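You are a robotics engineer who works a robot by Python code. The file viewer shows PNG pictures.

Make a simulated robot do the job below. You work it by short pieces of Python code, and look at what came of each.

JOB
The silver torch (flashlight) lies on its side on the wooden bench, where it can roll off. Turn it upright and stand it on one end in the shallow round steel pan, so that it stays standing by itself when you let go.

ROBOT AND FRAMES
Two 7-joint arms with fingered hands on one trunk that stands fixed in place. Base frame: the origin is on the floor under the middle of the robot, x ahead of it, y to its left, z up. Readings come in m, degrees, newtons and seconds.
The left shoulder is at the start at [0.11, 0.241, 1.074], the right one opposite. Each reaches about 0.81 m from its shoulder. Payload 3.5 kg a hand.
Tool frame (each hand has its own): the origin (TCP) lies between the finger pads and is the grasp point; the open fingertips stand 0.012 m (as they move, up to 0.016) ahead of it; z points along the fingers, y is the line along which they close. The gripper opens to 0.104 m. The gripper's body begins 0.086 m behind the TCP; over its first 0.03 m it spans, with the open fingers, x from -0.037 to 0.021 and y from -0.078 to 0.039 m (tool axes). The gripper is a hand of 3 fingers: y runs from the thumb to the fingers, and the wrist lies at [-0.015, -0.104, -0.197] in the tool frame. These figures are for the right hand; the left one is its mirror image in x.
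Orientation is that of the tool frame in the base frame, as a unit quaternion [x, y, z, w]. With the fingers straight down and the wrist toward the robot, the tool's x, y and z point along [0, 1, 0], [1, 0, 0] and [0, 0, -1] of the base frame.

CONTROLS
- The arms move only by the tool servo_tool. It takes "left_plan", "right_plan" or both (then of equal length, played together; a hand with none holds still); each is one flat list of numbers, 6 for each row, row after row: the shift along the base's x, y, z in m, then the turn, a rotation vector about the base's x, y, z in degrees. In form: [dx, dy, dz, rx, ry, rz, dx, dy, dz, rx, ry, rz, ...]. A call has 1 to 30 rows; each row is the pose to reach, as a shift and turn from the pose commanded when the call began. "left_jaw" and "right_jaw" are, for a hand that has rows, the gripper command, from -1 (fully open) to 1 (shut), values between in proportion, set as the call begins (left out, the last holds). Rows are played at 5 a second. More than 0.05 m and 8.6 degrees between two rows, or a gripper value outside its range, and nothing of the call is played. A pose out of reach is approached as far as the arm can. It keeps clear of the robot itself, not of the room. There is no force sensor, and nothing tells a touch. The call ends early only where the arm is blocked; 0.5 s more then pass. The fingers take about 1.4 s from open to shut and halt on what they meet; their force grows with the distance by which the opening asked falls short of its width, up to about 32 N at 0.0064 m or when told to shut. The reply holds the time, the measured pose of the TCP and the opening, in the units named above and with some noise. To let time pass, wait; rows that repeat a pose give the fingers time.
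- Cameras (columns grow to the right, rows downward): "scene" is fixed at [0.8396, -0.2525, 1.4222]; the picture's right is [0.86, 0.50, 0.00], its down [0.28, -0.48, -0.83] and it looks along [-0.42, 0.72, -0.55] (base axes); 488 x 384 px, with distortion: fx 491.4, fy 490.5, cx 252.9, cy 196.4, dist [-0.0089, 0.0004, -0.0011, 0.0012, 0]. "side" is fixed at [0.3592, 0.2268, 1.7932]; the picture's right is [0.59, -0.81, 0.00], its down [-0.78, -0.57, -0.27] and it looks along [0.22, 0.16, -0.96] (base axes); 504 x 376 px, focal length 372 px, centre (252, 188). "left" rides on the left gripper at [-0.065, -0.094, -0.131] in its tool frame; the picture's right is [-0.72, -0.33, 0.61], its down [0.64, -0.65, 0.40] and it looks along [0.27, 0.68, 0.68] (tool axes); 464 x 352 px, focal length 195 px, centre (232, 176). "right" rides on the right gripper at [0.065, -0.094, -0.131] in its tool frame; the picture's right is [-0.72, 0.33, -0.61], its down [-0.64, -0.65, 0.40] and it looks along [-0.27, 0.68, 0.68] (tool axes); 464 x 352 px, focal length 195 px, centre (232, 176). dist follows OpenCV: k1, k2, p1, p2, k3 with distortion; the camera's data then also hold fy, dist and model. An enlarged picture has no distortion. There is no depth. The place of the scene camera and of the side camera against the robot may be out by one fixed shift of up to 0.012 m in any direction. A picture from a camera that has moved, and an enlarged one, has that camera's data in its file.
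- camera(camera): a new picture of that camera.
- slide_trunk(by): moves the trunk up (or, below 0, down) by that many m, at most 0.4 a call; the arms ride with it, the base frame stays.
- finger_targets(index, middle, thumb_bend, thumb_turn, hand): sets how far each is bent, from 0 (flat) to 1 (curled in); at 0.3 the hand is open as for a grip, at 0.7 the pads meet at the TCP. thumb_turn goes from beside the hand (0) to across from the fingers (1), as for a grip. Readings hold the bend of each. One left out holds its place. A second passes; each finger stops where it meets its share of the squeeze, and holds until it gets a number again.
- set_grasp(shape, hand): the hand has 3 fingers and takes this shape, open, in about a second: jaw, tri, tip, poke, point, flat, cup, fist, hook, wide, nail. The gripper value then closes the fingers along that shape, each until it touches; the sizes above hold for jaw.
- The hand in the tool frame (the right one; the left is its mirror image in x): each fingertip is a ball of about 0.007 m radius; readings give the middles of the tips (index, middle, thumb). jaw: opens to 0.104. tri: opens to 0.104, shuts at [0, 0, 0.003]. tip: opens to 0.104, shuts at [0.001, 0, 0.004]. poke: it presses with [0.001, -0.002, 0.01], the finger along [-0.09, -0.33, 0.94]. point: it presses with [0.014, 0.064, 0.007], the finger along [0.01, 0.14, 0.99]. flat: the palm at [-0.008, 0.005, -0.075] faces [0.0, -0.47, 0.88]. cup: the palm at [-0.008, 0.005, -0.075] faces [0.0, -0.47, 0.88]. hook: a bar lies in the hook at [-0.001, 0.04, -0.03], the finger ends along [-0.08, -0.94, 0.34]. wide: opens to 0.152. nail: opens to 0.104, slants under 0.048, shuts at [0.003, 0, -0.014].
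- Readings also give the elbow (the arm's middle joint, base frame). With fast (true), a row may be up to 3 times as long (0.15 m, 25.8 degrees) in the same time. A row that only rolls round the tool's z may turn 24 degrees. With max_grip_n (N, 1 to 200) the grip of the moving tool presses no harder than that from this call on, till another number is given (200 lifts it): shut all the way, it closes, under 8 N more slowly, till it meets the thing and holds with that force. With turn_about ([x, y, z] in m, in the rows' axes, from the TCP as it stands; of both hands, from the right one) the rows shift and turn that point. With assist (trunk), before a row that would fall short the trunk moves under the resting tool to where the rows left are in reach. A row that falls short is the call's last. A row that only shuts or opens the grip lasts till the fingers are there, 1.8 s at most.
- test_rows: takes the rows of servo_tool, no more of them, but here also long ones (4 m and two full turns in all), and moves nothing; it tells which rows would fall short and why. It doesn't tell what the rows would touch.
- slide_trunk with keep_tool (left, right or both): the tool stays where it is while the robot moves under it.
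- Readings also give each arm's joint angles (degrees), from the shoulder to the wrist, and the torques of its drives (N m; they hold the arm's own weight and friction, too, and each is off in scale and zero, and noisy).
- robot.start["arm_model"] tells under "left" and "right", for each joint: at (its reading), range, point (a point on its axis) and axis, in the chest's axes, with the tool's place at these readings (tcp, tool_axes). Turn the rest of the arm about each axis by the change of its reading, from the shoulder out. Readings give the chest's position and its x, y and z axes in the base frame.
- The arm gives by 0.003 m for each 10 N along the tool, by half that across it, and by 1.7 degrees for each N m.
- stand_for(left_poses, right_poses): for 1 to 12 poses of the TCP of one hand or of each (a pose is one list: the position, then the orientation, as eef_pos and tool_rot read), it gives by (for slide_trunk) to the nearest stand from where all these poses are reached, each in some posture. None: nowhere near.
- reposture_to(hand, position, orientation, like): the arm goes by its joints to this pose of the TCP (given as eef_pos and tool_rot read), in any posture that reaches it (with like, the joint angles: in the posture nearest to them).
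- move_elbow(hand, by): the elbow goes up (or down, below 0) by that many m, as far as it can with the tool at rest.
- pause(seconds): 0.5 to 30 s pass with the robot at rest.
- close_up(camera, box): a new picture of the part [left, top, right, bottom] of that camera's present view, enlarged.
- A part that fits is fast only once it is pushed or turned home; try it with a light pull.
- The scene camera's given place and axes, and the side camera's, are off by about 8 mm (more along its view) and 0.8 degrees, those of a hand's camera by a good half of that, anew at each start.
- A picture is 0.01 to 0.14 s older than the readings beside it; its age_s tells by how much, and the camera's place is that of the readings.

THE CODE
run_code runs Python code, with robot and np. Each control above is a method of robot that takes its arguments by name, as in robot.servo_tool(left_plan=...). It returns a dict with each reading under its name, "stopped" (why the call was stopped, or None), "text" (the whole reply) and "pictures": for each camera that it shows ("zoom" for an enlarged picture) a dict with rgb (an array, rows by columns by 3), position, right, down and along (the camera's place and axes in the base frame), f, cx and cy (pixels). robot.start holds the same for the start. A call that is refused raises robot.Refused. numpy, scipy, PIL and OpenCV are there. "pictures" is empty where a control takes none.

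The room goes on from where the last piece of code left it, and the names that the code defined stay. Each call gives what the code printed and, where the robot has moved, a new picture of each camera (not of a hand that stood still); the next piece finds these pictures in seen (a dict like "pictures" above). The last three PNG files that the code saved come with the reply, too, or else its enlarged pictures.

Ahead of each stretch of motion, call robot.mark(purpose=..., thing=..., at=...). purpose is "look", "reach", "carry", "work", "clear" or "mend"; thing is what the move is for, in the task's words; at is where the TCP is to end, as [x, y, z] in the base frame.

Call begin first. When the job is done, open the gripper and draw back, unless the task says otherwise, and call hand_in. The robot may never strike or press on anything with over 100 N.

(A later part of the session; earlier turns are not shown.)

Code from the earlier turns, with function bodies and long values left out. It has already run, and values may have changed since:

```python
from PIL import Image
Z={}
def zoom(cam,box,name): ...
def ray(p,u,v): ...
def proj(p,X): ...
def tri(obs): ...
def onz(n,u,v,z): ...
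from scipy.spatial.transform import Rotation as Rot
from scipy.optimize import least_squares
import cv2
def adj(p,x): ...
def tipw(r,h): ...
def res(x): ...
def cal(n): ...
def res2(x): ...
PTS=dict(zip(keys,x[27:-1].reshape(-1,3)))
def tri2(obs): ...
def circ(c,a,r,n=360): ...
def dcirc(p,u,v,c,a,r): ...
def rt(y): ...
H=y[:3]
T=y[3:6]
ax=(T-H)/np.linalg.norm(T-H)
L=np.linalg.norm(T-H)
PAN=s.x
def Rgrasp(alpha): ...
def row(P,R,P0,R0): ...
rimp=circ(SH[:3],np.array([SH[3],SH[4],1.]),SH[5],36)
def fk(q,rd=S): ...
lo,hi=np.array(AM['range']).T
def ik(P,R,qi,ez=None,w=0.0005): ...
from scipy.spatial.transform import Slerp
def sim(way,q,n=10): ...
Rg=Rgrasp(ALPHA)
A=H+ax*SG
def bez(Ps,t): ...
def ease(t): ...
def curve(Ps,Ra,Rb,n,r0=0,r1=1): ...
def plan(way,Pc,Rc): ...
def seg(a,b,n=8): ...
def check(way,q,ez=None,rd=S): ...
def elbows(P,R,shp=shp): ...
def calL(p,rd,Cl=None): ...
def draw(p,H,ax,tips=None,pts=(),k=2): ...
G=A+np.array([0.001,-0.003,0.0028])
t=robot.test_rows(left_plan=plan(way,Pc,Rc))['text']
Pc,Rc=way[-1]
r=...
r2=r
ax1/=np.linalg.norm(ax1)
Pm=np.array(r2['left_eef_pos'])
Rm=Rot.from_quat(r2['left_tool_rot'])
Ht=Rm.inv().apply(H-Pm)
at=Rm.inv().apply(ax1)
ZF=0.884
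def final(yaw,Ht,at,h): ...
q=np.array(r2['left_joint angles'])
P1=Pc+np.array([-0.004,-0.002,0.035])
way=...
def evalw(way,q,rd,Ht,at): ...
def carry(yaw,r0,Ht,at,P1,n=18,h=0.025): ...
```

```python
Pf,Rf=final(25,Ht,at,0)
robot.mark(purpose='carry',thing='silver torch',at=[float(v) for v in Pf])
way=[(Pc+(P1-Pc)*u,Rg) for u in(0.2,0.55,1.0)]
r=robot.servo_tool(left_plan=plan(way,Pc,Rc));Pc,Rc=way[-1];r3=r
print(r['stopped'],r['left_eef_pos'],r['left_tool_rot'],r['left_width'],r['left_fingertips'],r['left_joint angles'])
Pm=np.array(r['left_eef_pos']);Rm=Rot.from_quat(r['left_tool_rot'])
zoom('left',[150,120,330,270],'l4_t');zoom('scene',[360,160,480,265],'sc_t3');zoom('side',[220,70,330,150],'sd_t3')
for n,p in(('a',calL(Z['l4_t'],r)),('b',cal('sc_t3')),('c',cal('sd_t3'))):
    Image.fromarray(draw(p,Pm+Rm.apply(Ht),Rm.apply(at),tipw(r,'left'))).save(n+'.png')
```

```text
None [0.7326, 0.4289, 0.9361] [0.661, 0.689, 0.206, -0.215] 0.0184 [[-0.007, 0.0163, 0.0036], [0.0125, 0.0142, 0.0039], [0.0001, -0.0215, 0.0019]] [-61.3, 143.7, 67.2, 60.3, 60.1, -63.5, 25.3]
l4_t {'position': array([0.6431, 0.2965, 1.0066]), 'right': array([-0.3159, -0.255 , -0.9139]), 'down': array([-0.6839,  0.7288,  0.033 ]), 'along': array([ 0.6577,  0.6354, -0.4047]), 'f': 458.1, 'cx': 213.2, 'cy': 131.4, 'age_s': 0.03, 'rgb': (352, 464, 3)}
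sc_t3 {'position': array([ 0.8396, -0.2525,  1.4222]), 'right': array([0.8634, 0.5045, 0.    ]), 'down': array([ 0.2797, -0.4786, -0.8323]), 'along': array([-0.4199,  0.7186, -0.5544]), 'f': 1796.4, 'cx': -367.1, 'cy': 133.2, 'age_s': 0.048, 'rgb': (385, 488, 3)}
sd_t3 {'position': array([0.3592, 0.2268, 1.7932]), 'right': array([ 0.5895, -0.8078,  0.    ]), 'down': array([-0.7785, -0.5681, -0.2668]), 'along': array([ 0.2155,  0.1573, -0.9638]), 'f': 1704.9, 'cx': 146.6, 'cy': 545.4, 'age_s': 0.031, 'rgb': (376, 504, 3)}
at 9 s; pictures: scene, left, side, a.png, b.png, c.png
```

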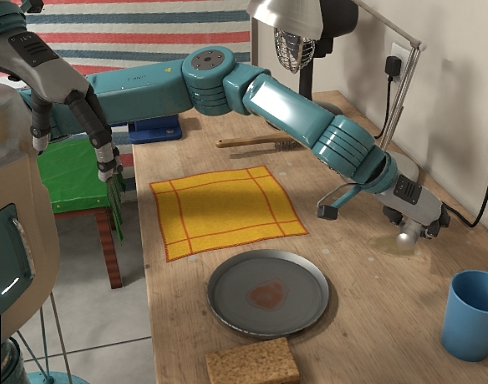

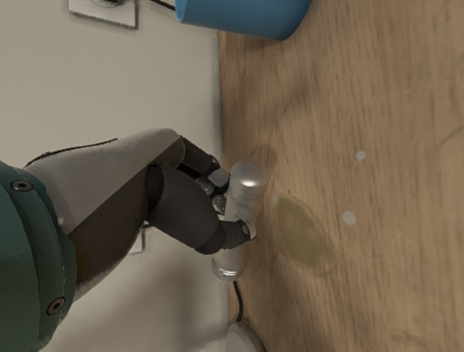

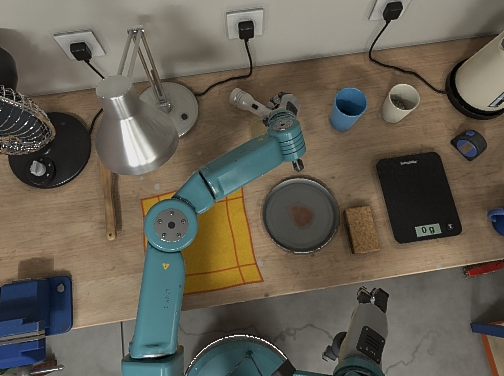

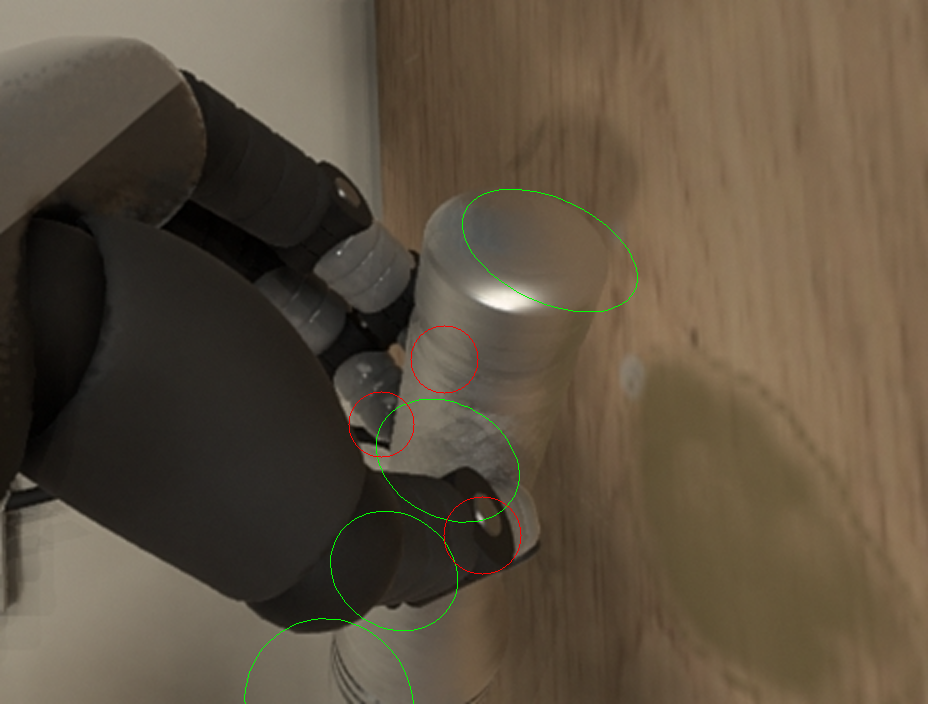

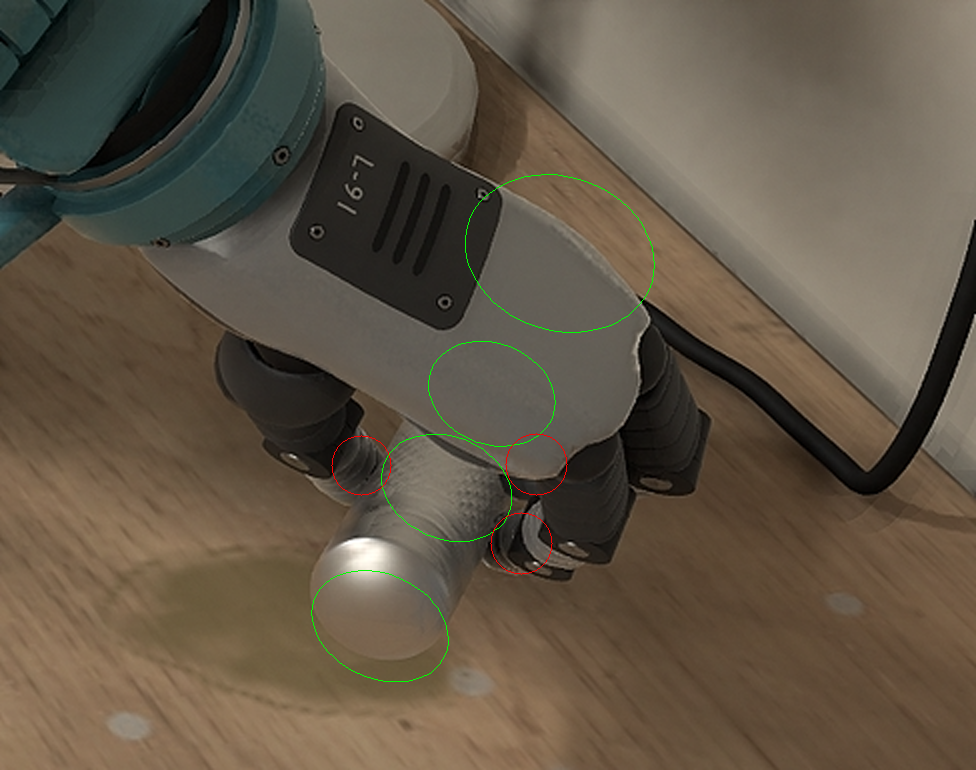

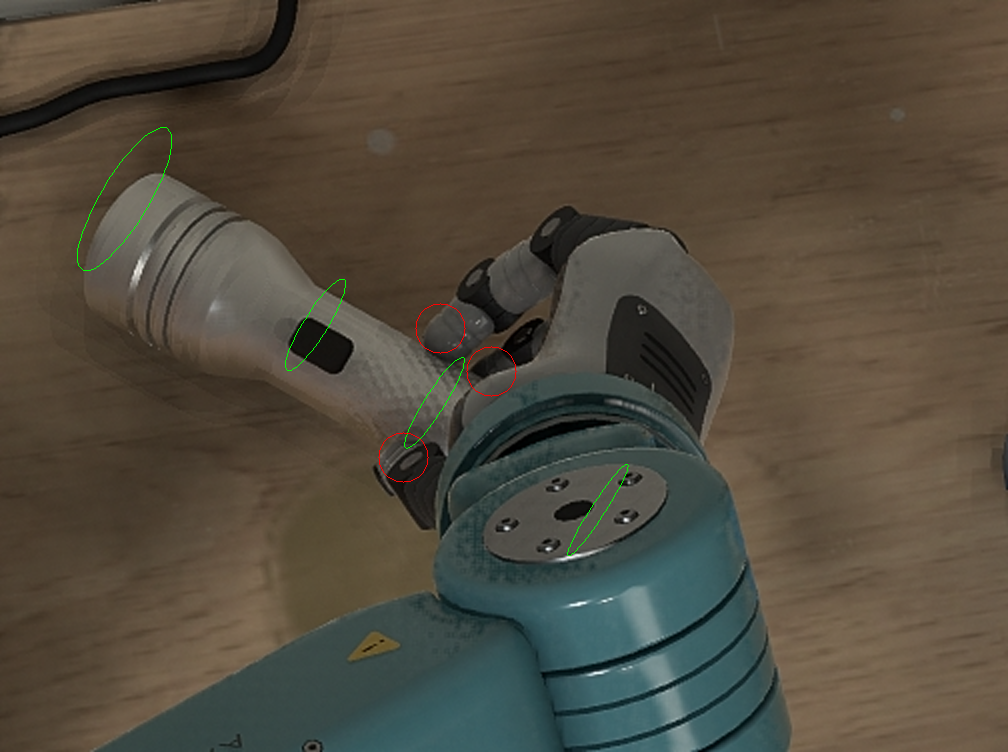

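```python
zoom('left',[170,150,310,295],'l5_t')
Image.fromarray(cv2.resize(Z['l5_t']['rgb'],None,fx=2,fy=2,interpolation=cv2.INTER_CUBIC)).save('a.png')
def fit_torch(head,tail,bar,H0,a0,sw=()):
    def un(y):
        a=a0+y[3]*e1+y[4]*e2;return y[:3],a/np.linalg.norm(a)
    e1=np.cross(a0,[1,0.1,0.2]);e1/=np.linalg.norm(e1);e2=np.cross(a0,e1)
    def f(y):
        H_,a=un(y);o=[]
        for p,u,v in head:o.append(dcirc(p,u/2,v/2,H_,a,0.0226))
        for p,u,v in tail:o.append(dcirc(p,u/2,v/2,H_+a*L,a,0.0146))
        for p,u,v,rr in bar:
            o_,d=ray(p,u/2,v/2);m=np.cross(d,a);m/=np.linalg.norm(m);o.append((abs((o_-H_)@m)-rr)*2000)
        return np.array(o)
    s=least_squares(f,np.r_[H0,0,0],x_scale=[.001]*3+[.01]*2,loss='soft_l1');print(np.round(s.fun,1));return un(s.x)
sd=cal('sd_t3');sc=cal('sc_t3')
H3,a3=fit_torch([(sd,157,174),(sd,115,200),(sd,90,245),(sd,86,297)],[(sc,311,590),(sc,365,538),(sc,447,605),(sc,390,659),(sc,335,638)],[(sd,340,298,.0145),(sd,400,335,.0145),(sd,290,392,.0145),(sd,370,440,.0145),(sc,400,425,.0145),(sc,478,560,.0145)],Pm+Rm.apply(Ht)+[0,0,-0.018],Rm.apply(at)+[0,0,0.17])
print(H3,a3,'low',circ(H3,a3,0.0226)[:,2].min(),Rm.inv().apply(H3-Pm),Rm.inv().apply(a3))
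Image.fromarray(draw(calL(Z['l5_t'],r3),H3,a3,tipw(r3,'left'))).save('b.png')
Image.fromarray(draw(sd,H3,a3,tipw(r3,'left'))).save('c.png')
```

```text
l5_t {'position': array([0.6431, 0.2965, 1.0066]), 'right': array([-0.3159, -0.255 , -0.9139]), 'down': array([-0.6839,  0.7288,  0.033 ]), 'along': array([ 0.6577,  0.6354, -0.4047]), 'f': 473.9, 'cx': 212.6, 'cy': 63.1, 'age_s': 0.03, 'rgb': (352, 464, 3)}
[ 1.4  0.6  0.5  2.1  0.6  0.8  0.6  0.3  0.5  1.2 -0.9 -0.8  1.   0.2
 -0.1]
[0.7257 0.5348 0.9164] [ 0.023  -0.9891  0.1453] low 0.8939991994754396 [ 0.076  -0.0024  0.0765] [-0.7313 -0.0182 -0.6818]
at 9 s; pictures: a.png, b.png, c.png
```

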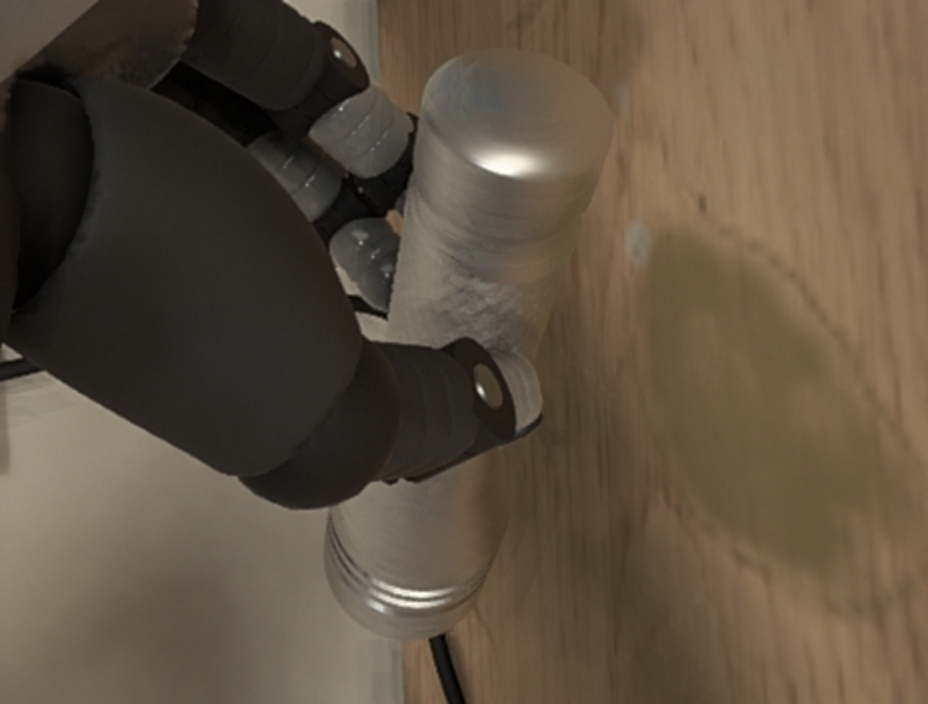

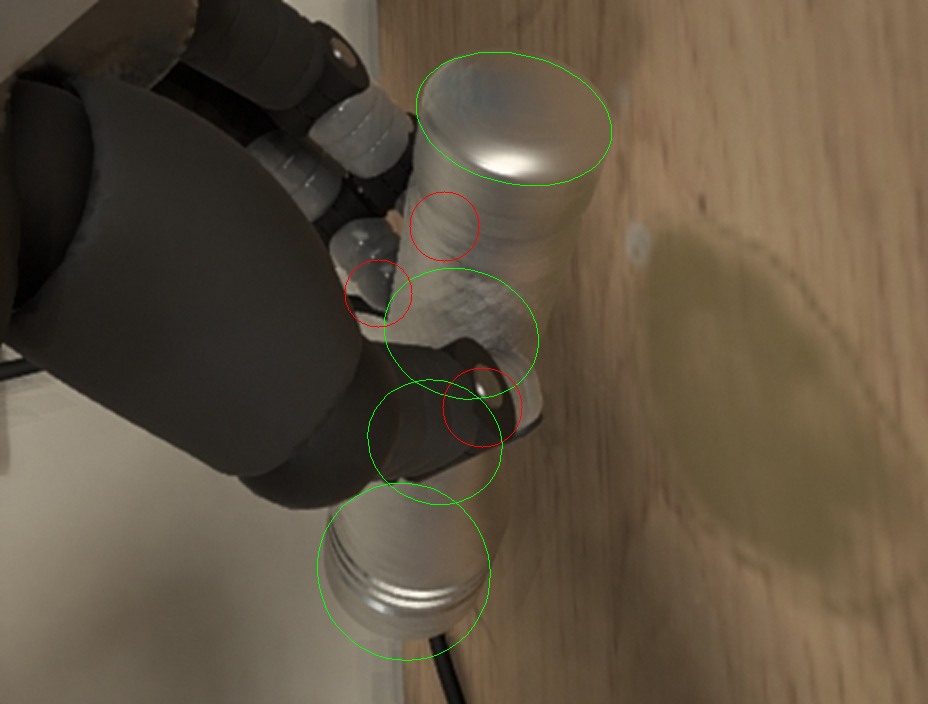

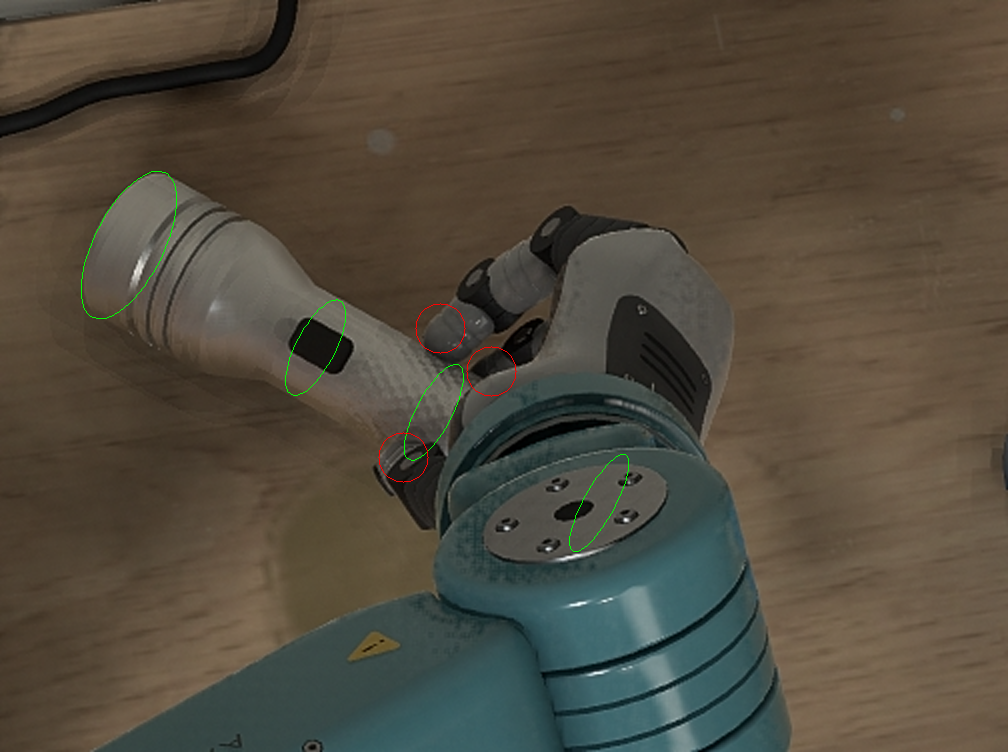

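```python
Ht=Rm.inv().apply(H3-Pm);at=Rm.inv().apply(a3)
q=np.array(r3['left_joint angles'])
def carry(yaw,r0,Ht,at,P1,n=22,h=0.025,arc=0.03,pw=1.5):
    Pf,Rf=final(yaw,Ht,at,h);out=[]
    S_=Slerp([0,1],Rot.concatenate([Rg,Rf]))
    z0=P1[2]+circ(Rg.apply(Ht),Rg.apply(at),0.0226)[:,2].min()
    for k in range(1,n+1):
        u=k/n;w=0.25*u+0.75*ease(u)
        f=float(np.clip((w-r0)/(1-r0),0,1));f=0.6*f+0.4*ease(f)
        g=1-(1-w)**pw
        R=S_(f);P=P1+(Pf-P1)*g
        lowrel=circ(R.apply(Ht),R.apply(at),0.0226)[:,2].min()
        P[2]=z0+(ZF+h-z0)*w+arc*np.sin(np.pi*w**0.6)-lowrel
        out.append((P,R))
    return out
for yaw in(20,30):
    for r0,pw in((0.1,1.5),(0.25,1.5),(0.2,2)):
        print(yaw,r0,pw,*evalw(carry(yaw,r0,Ht,at,Pc,pw=pw),q,r3,Ht,at))
way=carry(25,0.2,Ht,at,Pc,pw=1.8)
check(way,q,rd=r3)
print([round(float(circ(P+R.apply(Ht),R.apply(at),0.0226)[:,2].min()),3) for P,R in way])
w2=[(Pc,Rc)]+way
print([(round(float(np.linalg.norm(b[0]-a[0])),3),round(float(np.degrees((b[1]*a[1].inv()).magnitude())),1)) for a,b in zip(w2[:-1],w2[1:])])
print(robot.test_rows(left_plan=plan(way,Pc,Rc))['text'])
```

```text
20 0.1 1.5 lamp 0.027 rh 0.165 low 0.903 margin 4.1 err 0.00 [-59. 107.  85. 122.  70. -47.  97.]
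20 0.25 1.5 lamp 0.034 rh 0.150 low 0.903 margin 4.1 err 0.00 [-59. 107.  85. 122.  70. -47.  97.]
20 0.2 2 lamp 0.039 rh 0.133 low 0.903 margin 4.3 err 0.00 [-60. 107.  86. 122.  70. -47.  97.]
30 0.1 1.5 lamp 0.032 rh 0.153 low 0.903 margin 4.1 err 0.00 [-58. 108.  85. 127.  59. -57. 116.]
30 0.25 1.5 lamp 0.038 rh 0.142 low 0.903 margin 4.1 err 0.00 [-59. 108.  86. 127.  59. -57. 116.]
30 0.2 2 lamp 0.041 rh 0.126 low 0.903 margin 4.3 err 0.00 [-59. 108.  86. 127.  59. -57. 116.]
[0.727  0.4216 0.944 ] [-60. 143.  67.  64.  60. -66.  27.] 0.0 el [0.359 0.402 1.136] lamp 0.062 0.305
[0.7202 0.4129 0.9498] [-58. 142.  67.  67.  59. -68.  28.] 0.0 el [0.356 0.405 1.141] lamp 0.059 0.300
[0.7116 0.4018 0.9552] [-57. 142.  67.  71.  59. -70.  30.] 0.0 el [0.353 0.407 1.146] lamp 0.056 0.295
[0.7014 0.3886 0.9599] [-56. 141.  67.  75.  59. -73.  33.] 0.0 el [0.35  0.409 1.151] lamp 0.053 0.291
[0.6901 0.3741 0.9639] [-55. 141.  67.  79.  58. -75.  35.] 0.0 el [0.347 0.411 1.156] lamp 0.052 0.288
[0.6781 0.3586 0.9676] [-53. 141.  67.  84.  58. -78.  38.] 0.0 el [0.345 0.412 1.16 ] lamp 0.050 0.285
[0.6657 0.3426 0.9766] [-52. 139.  69.  87.  60. -80.  42.] 0.0 el [0.339 0.417 1.165] lamp 0.047 0.275
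[0.6533 0.3266 0.9861] [-51. 138.  71.  91.  63. -81.  46.] 0.0 el [0.332 0.424 1.169] lamp 0.043 0.264
[0.6413 0.311  0.996 ] [-50. 136.  73.  94.  65. -82.  50.] 0.0 el [0.325 0.431 1.171] lamp 0.041 0.251
[0.6298 0.2962 1.0055] [-49. 133.  76.  97.  68. -81.  55.] 0.0 el [0.316 0.44  1.172] lamp 0.040 0.238
[0.6191 0.2824 1.0141] [-49. 131.  78. 101.  70. -80.  60.] 0.0 el [0.307 0.451 1.17 ] lamp 0.038 0.225
[0.6095 0.27   1.021 ] [-49. 128.  80. 104.  72. -79.  66.] 0.0 el [0.296 0.461 1.166] lamp 0.039 0.213
[0.601 0.259 1.026] [-49. 125.  82. 107.  73. -76.  72.] 0.0 el [0.286 0.472 1.16 ] lamp 0.040 0.201
[0.5937 0.2496 1.0288] [-50. 121.  84. 111.  74. -73.  78.] 0.0 el [0.275 0.483 1.152] lamp 0.044 0.192
[0.5877 0.2419 1.0296] [-51. 118.  85. 114.  74. -69.  84.] 0.0 el [0.264 0.492 1.144] lamp 0.049 0.187
[0.583  0.2357 1.0288] [-52. 116.  85. 117.  73. -65.  89.] 0.0 el [0.254 0.5   1.136] lamp 0.054 0.184
[0.5794 0.2311 1.0269] [-54. 113.  86. 119.  71. -62.  94.] 0.0 el [0.245 0.507 1.128] lamp 0.061 0.183
[0.5769 0.2279 1.0244] [-55. 111.  86. 121.  69. -59.  98.] 0.0 el [0.238 0.511 1.121] lamp 0.068 0.185
[0.5752 0.2258 1.0219] [-57. 110.  86. 123.  67. -56. 102.] 0.0 el [0.232 0.515 1.116] lamp 0.073 0.187
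[0.5743 0.2246 1.0196] [-58. 109.  86. 124.  66. -54. 104.] 0.0 el [0.227 0.517 1.112] lamp 0.078 0.190
[0.574  0.2241 1.0179] [-59. 108.  86. 125.  65. -53. 106.] 0.0 el [0.224 0.519 1.109] lamp 0.081 0.192
[0.5739 0.224  1.0167] [-59. 107.  86. 125.  64. -52. 107.] 0.0 el [0.222 0.52  1.107] lamp 0.083 0.193
[0.903, 0.908, 0.914, 0.918, 0.922, 0.926, 0.928, 0.929, 0.93, 0.929, 0.928, 0.926, 0.925, 0.922, 0.92, 0.918, 0.916, 0.914, 0.912, 0.911, 0.91, 0.909]
[(0.011, 0.0), (0.012, 0.0), (0.015, 0.0), (0.017, 0.0), (0.019, 0.0), (0.02, 0.3), (0.022, 4.0), (0.022, 5.1), (0.022, 6.1), (0.021, 6.9), (0.019, 7.5), (0.017, 7.8), (0.015, 7.8), (0.012, 7.6), (0.01, 7.0), (0.008, 6.3), (0.006, 5.4), (0.005, 4.4), (0.004, 3.5), (0.003, 2.6), (0.002, 1.8), (0.001, 1.1)]
every row is in reach
left fingertips at the last pose, as now bent (base frame): [[0.591, 0.226, 1.018], [0.585, 0.236, 1.005], [0.556, 0.214, 1.015]]
at 9 s; pictures: scene, side
```

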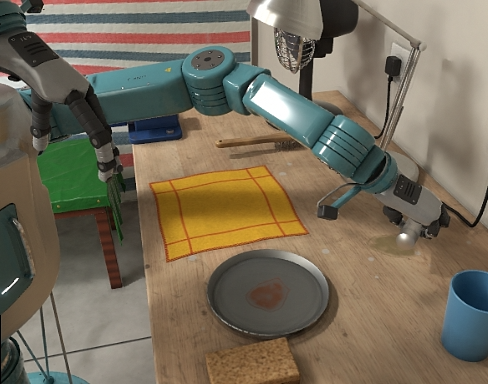

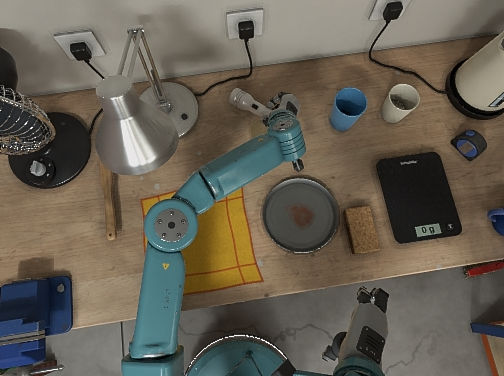

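```python
way=carry(25,0.2,Ht,at,Pc,pw=1.8,arc=0.035)
robot.mark(purpose='carry',thing='silver torch',at=[float(v) for v in final(25,Ht,at,0)[0]])
r=robot.servo_tool(left_plan=plan(way,Pc,Rc),left_jaw=1,max_grip_n=32);Pc,Rc=way[-1];r4=r
print(r['text']);print(Pc,Rc.as_quat())
Pm=np.array(r['left_eef_pos']);Rm=Rot.from_quat(r['left_tool_rot'])
zoom('left',[160,140,320,310],'l6_t');zoom('scene',[190,170,350,345],'sc_t4');zoom('side',[255,170,345,260],'sd_t4')
for n,p in(('a',calL(Z['l6_t'],r)),('b',cal('sc_t4')),('c',cal('sd_t4'))):
    Image.fromarray(draw(p,Pm+Rm.apply(Ht),Rm.apply(at),tipw(r,'left'))).save(n+'.png')
```

```text
t: 13.8
left_eef_pos: [0.5751, 0.2253, 1.0167]
left_tool_rot: [0.48, 0.781, -0.22, 0.334]
left_width: 0.014
left_shape: jaw
left_bend: [0.63, 0.64, 0.6, 1.0]
left_fingertips: [[-0.0075, 0.0148, 0.005], [0.0111, 0.0144, 0.0044], [0.0001, -0.0215, 0.0019]]
left_joint angles: [-48.6, 107.9, 73.9, 124.4, 64.6, -48.5, 108.6]
left_joint torques: [8.56, 3.25, 6.48, -0.71, -0.67, 0.82, 0.18]
left_elbow: [0.2169, 0.5216, 1.12]
right_eef_pos: [0.4074, 0.0546, 1.1576]
right_tool_rot: [0.707, 0.707, 0.001, 0.0]
right_width: 0.1036
right_shape: jaw
right_bend: [0.3, 0.3, 0.3, 0.97]
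right_fingertips: [[0.0058, 0.0586, 0.0027], [-0.0105, 0.0584, 0.004], [-0.0006, -0.0589, 0.0006]]
right_joint angles: [138.5, 0.1, -65.8, 93.0, -92.0, 114.3, -88.1]
right_joint torques: [11.23, 2.41, 3.1, -2.47, -0.54, -0.04, -0.05]
right_elbow: [0.3529, -0.2159, 1.2526]
left joints allow a turn about the tool's z of: [40.0, -140.0]
trunk travel left (down, up): [-0.173, 0.581]
chest position: [0.0898, -0.0003, 1.0787]
chest axes: [[0.9679, 0.0, -0.2515], [0.0, 1.0, -0.0001], [0.2515, 0.0001, 0.9679]]
[0.5739 0.224  1.0167] [ 0.4813  0.7806 -0.2177  0.3342]
l6_t {'position': array([0.4688, 0.2319, 1.1558]), 'right': array([ 0.1249, -0.9852,  0.1171]), 'down': array([-0.6617, -0.1706, -0.73  ]), 'along': array([ 0.7393,  0.0137, -0.6733]), 'f': 404.2, 'cx': 215.4, 'cy': 74.5, 'age_s': 0.044, 'rgb': (352, 464, 3)}
sc_t4 {'position': array([ 0.8396, -0.2525,  1.4222]), 'right': array([0.8634, 0.5045, 0.    ]), 'down': array([ 0.2797, -0.4786, -0.8323]), 'along': array([-0.4199,  0.7186, -0.5544]), 'f': 1077.8, 'cx': 206.5, 'cy': 57.9, 'age_s': 0.029, 'rgb': (385, 488, 3)}
sd_t4 {'position': array([0.3592, 0.2268, 1.7932]), 'right': array([ 0.5895, -0.8078,  0.    ]), 'down': array([-0.7785, -0.5681, -0.2668]), 'along': array([ 0.2155,  0.1573, -0.9638]), 'f': 1554.5, 'cx': 51.5, 'cy': 75.2, 'age_s': 0.045, 'rgb': (376, 504, 3)}
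at 14 s; pictures: scene, left, side, a.png, b.png, c.png
```

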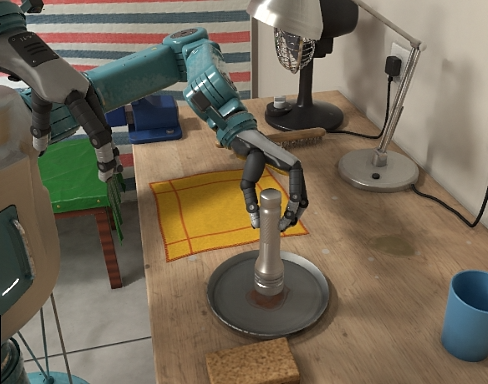

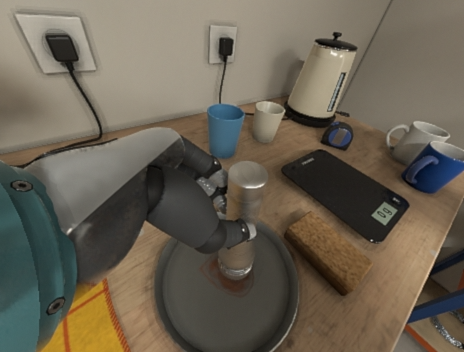

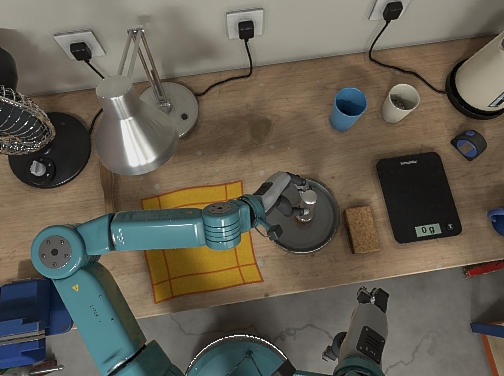

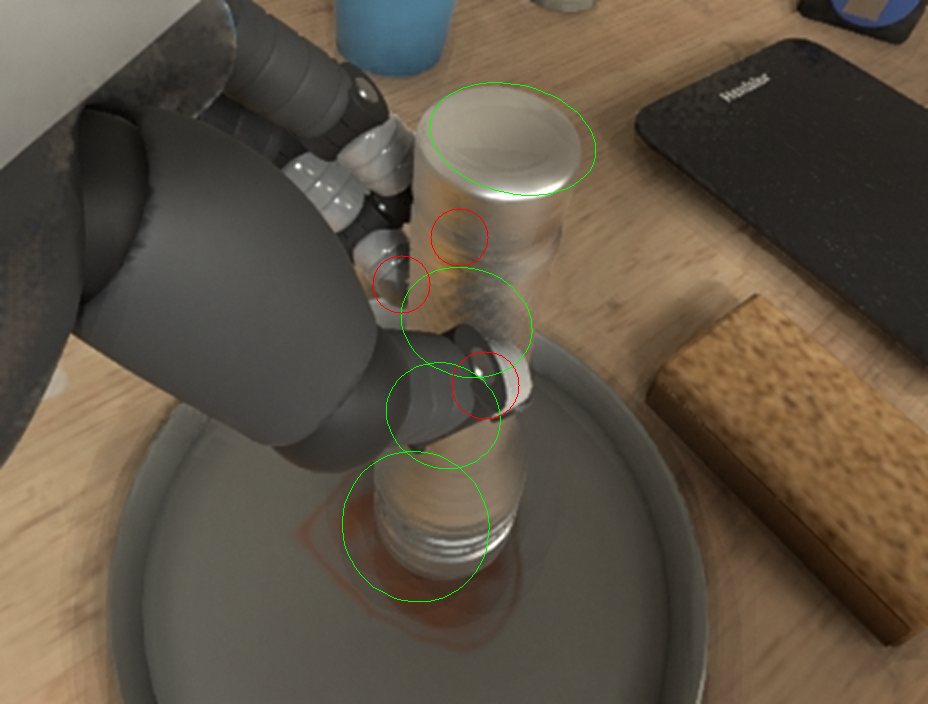

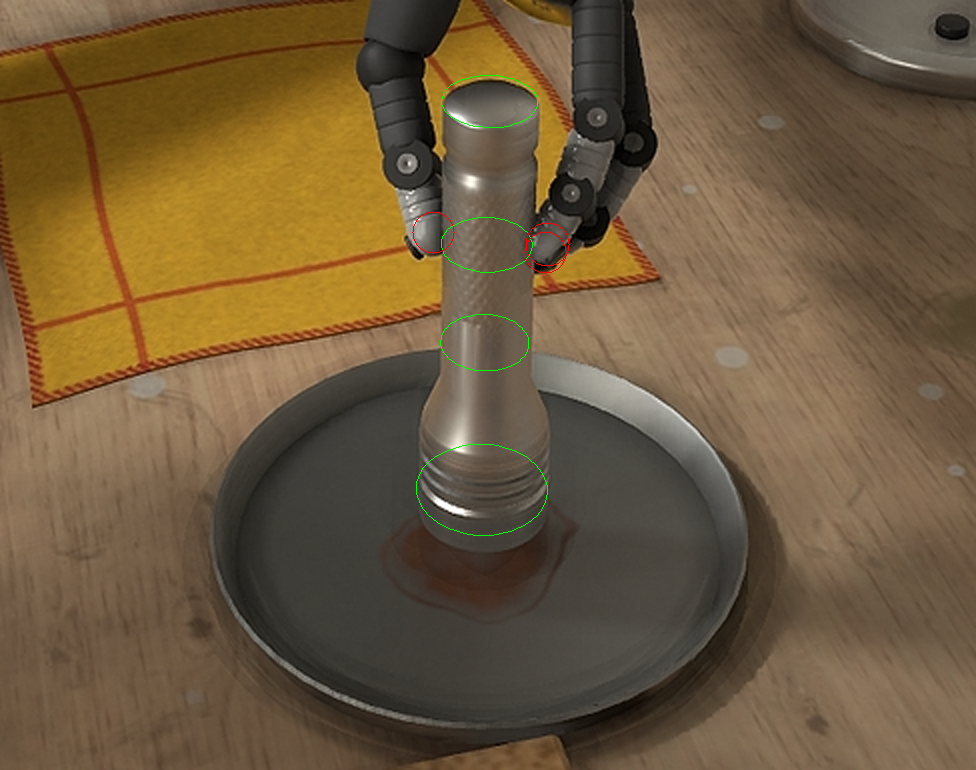

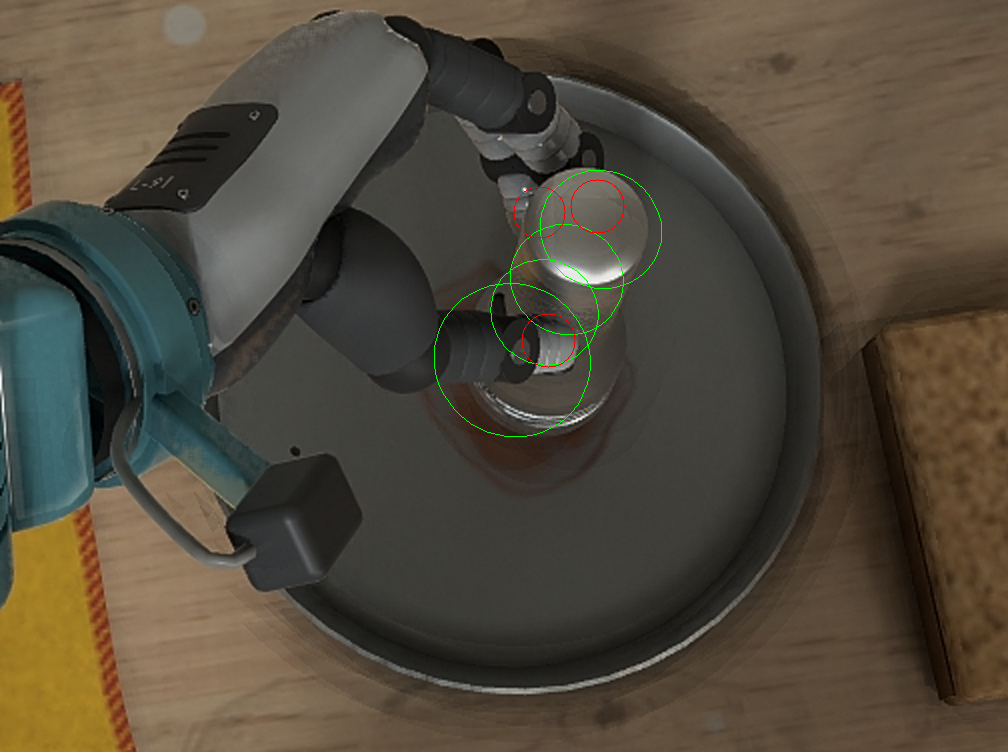

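```python
sd=cal('sd_t4');sc=cal('sc_t4');lf=calL(Z['l6_t'],r4)
hd=[(sc,485,551),(sc,440,538),(sc,530,538),(sd,550,434),(sd,606,408),(sd,495,412)]
tl=[(sc,443,103),(sc,490,80),(sc,538,103),(sc,490,128),(sd,585,168),(sd,647,228),(sd,590,286),(sd,527,230)]
br=[(sc,442,300,.0145),(sc,533,300,.0145),(sc,420,500,.0226),(sc,549,500,.0226),(sd,626,365,.0226)]
H4,a4=fit_torch(hd,tl,br,Pm+Rm.apply(Ht)+[0.005,-0.008,0],Rm.apply(at))
print(H4,a4,np.degrees(np.arccos(a4[2])),'low',circ(H4,a4,0.0226)[:,2].min(),Rm.inv().apply(H4-Pm),Rm.inv().apply(a4))
H4b,a4b=fit_torch(hd+[(lf,450,578),(lf,400,555),(lf,500,555)],tl+[(lf,415,135),(lf,490,85),(lf,582,155),(lf,520,200)],br,H4,a4)
print(H4b,a4b,np.degrees(np.arccos(a4b[2])))
for n,p in(('a',lf),('b',sc),('c',sd)):
    Image.fromarray(draw(p,H4,a4,None,[PTS['stain']])).save(n+'.png')
```

```text
[ 0.5  0.6  1.5  1.   1.1  3.5  0.3  1.4  0.2  2.4  0.5  0.9  0.4  0.2
  0.8 -0.2 -0.4 -2.1 -0.2]
[0.5778 0.2126 0.9079] [-0.0363  0.0633  0.9973] 4.180774038104006 low 0.9062568220485854 [ 0.0712 -0.0007  0.0833] [-0.6811 -0.0274 -0.7316]
[ 0.3  0.2  1.8  0.1  0.   1.3  3.1  5.5  0.4  0.4  2.5  0.4  3.7  0.4
  1.8  0.4  0.6  0.5  0.3  0.1  0.6  1.2 -0.6  0.6 -3.3 -1.8]
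[0.5788 0.2119 0.909 ] [-0.043   0.0656  0.9969] 4.5020126626002055
at 14 s; pictures: a.png, b.png, c.png
```

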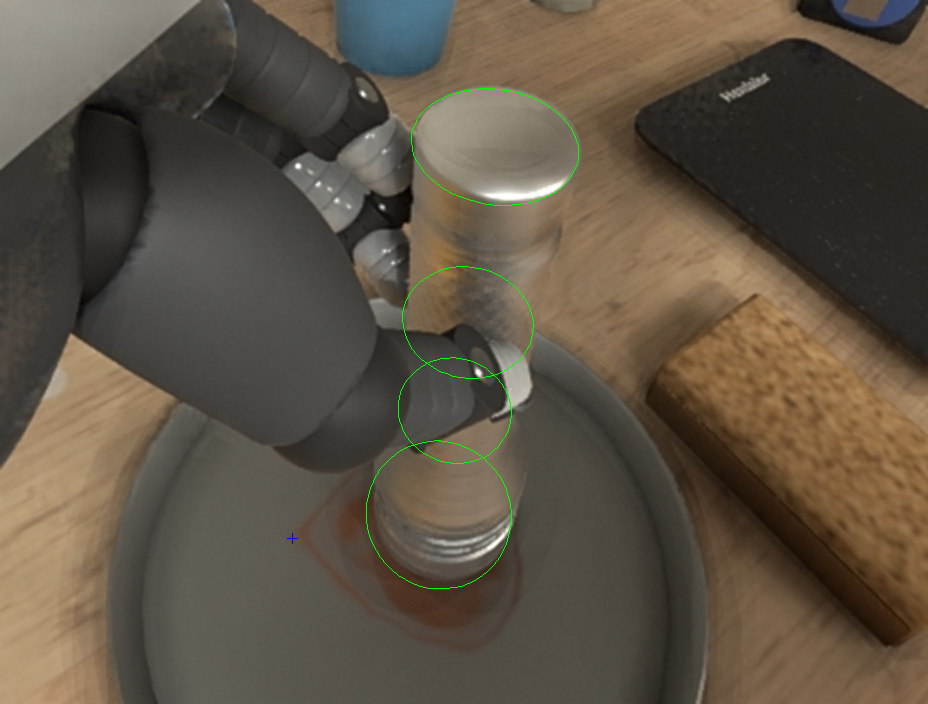

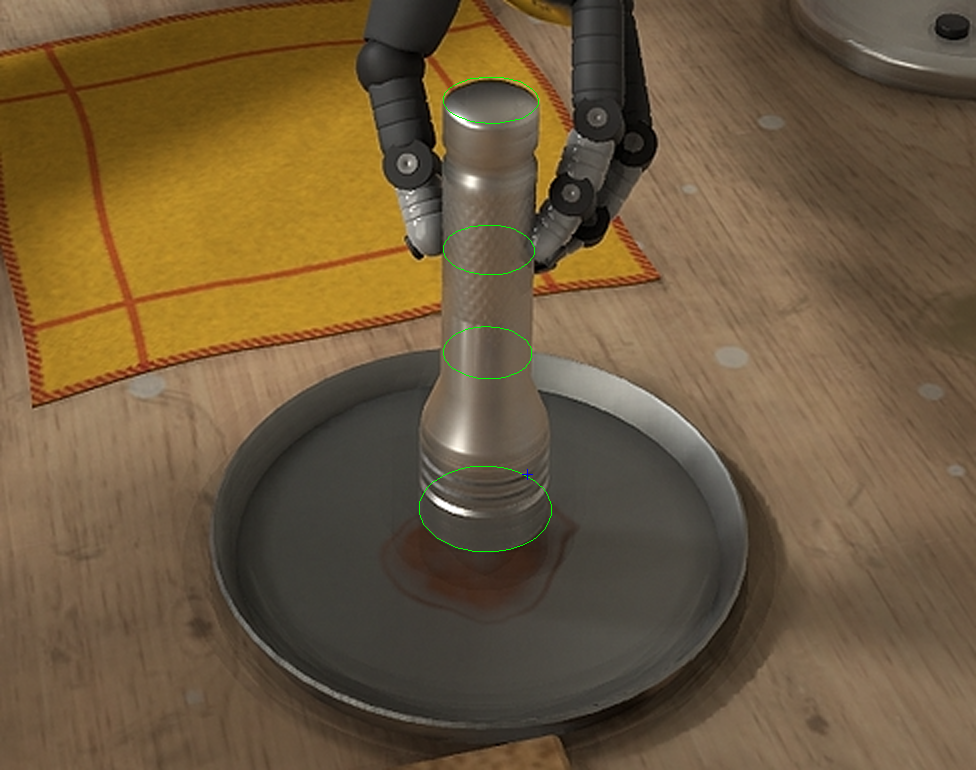

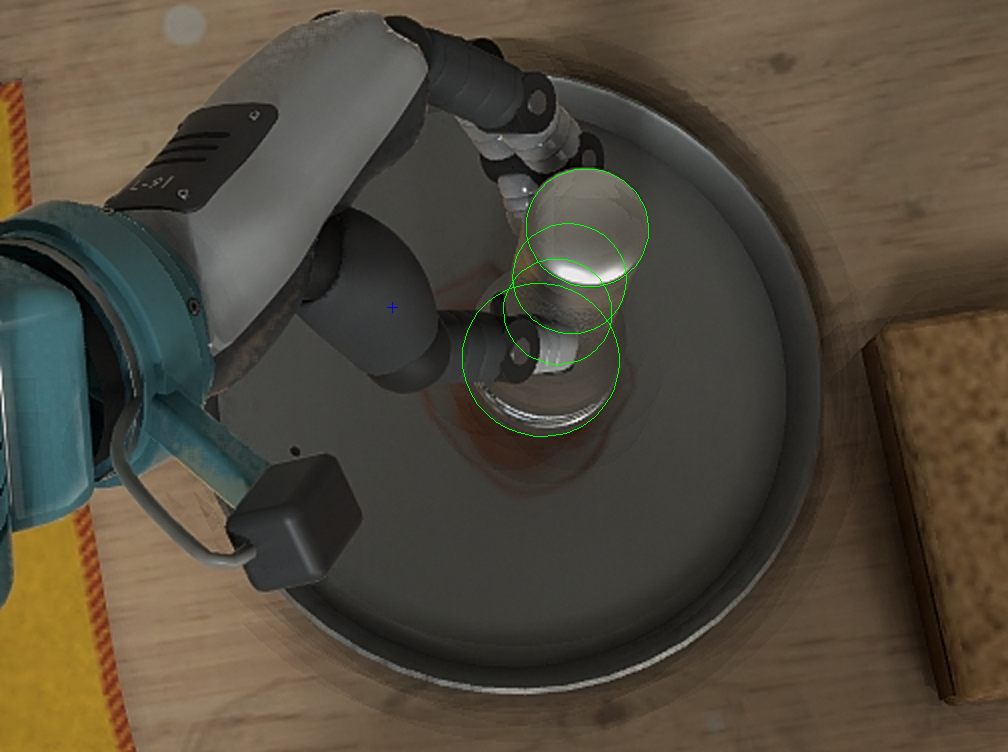

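```python
H4m=(H4+H4b)/2;a4m=(a4+a4b);a4m/=np.linalg.norm(a4m)
Ht=Rm.inv().apply(H4m-Pm);at=Rm.inv().apply(a4m)
Rf=Rot.align_vectors([[0,0,1.]],[Rc.apply(at)])[0]*Rc
Hs=Pc+Rc.apply(Ht);Hf=np.array([0.573,0.217,ZF-0.0007])
S_=Slerp([0,1],Rot.concatenate([Rc,Rf]));way=[]
for u,f in((0.15,0.25),(0.4,0.65),(0.62,0.92),(0.78,1),(0.88,1),(0.95,1),(1,1)):
    R=S_(f);Hh=np.r_[(Hs+(Hf-Hs)*f)[:2],Hs[2]+(Hf[2]-Hs[2])*u];way.append((Hh-R.apply(Ht),R))
print(evalw(way,np.array(r4['left_joint angles']),r4,Ht,at),way[-1][0])
robot.mark(purpose='carry',thing='silver torch',at=[float(v) for v in way[-1][0]])
r=robot.servo_tool(left_plan=plan(way,Pc,Rc));Pc,Rc=way[-1];r5=r
print(r['stopped'],r['left_eef_pos'],r['left_tool_rot'],Rc.as_quat(),r['left_width'],r['left_fingertips'],r['left_joint torques'])
Pm=np.array(r['left_eef_pos']);Rm=Rot.from_quat(r['left_tool_rot'])
zoom('left',[160,140,320,310],'l7_t');zoom('scene',[210,190,330,325],'sc_t5');zoom('side',[255,170,345,260],'sd_t5')
for n,p in(('a',calL(Z['l7_t'],r)),('b',cal('sc_t5')),('c',cal('sd_t5'))):
    Image.fromarray(draw(p,Pm+Rm.apply(Ht),Rm.apply(at))).save(n+'.png')
```

```text
('lamp 0.083 rh 0.161 low 0.883 margin 16.1 err 0.00', array([-50., 110.,  72., 125.,  63., -51., 109.])) [0.5741 0.223  0.9922]
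None [0.5754, 0.2236, 0.9982] [0.488, 0.791, -0.203, 0.307] [ 0.4864  0.7938 -0.2043  0.3026] 0.0144 [[-0.005, 0.0155, 0.0056], [0.0111, 0.0144, 0.0044], [-0.0013, -0.0213, 0.0032]] [4.86, 2.43, 2.3, 0.74, 0.53, -0.72, -0.17]
l7_t {'position': array([0.4732, 0.2204, 1.1405]), 'right': array([ 0.1266, -0.9907,  0.0499]), 'down': array([-0.684 , -0.1236, -0.7189]), 'along': array([ 0.7185,  0.0568, -0.6932]), 'f': 404.2, 'cx': 215.4, 'cy': 74.5, 'age_s': 0.036, 'rgb': (352, 464, 3)}
sc_t5 {'position': array([ 0.8396, -0.2525,  1.4222]), 'right': array([0.8634, 0.5045, 0.    ]), 'down': array([ 0.2797, -0.4786, -0.8323]), 'along': array([-0.4199,  0.7186, -0.5544]), 'f': 1397.1, 'cx': 195.4, 'cy': 18.2, 'age_s': 0.055, 'rgb': (385, 488, 3)}
sd_t5 {'position': array([0.3592, 0.2268, 1.7932]), 'right': array([ 0.5895, -0.8078,  0.    ]), 'down': array([-0.7785, -0.5681, -0.2668]), 'along': array([ 0.2155,  0.1573, -0.9638]), 'f': 1554.5, 'cx': 51.5, 'cy': 75.2, 'age_s': 0.037, 'rgb': (376, 504, 3)}
at 16 s; pictures: scene, left, side, a.png, b.png, c.png
```

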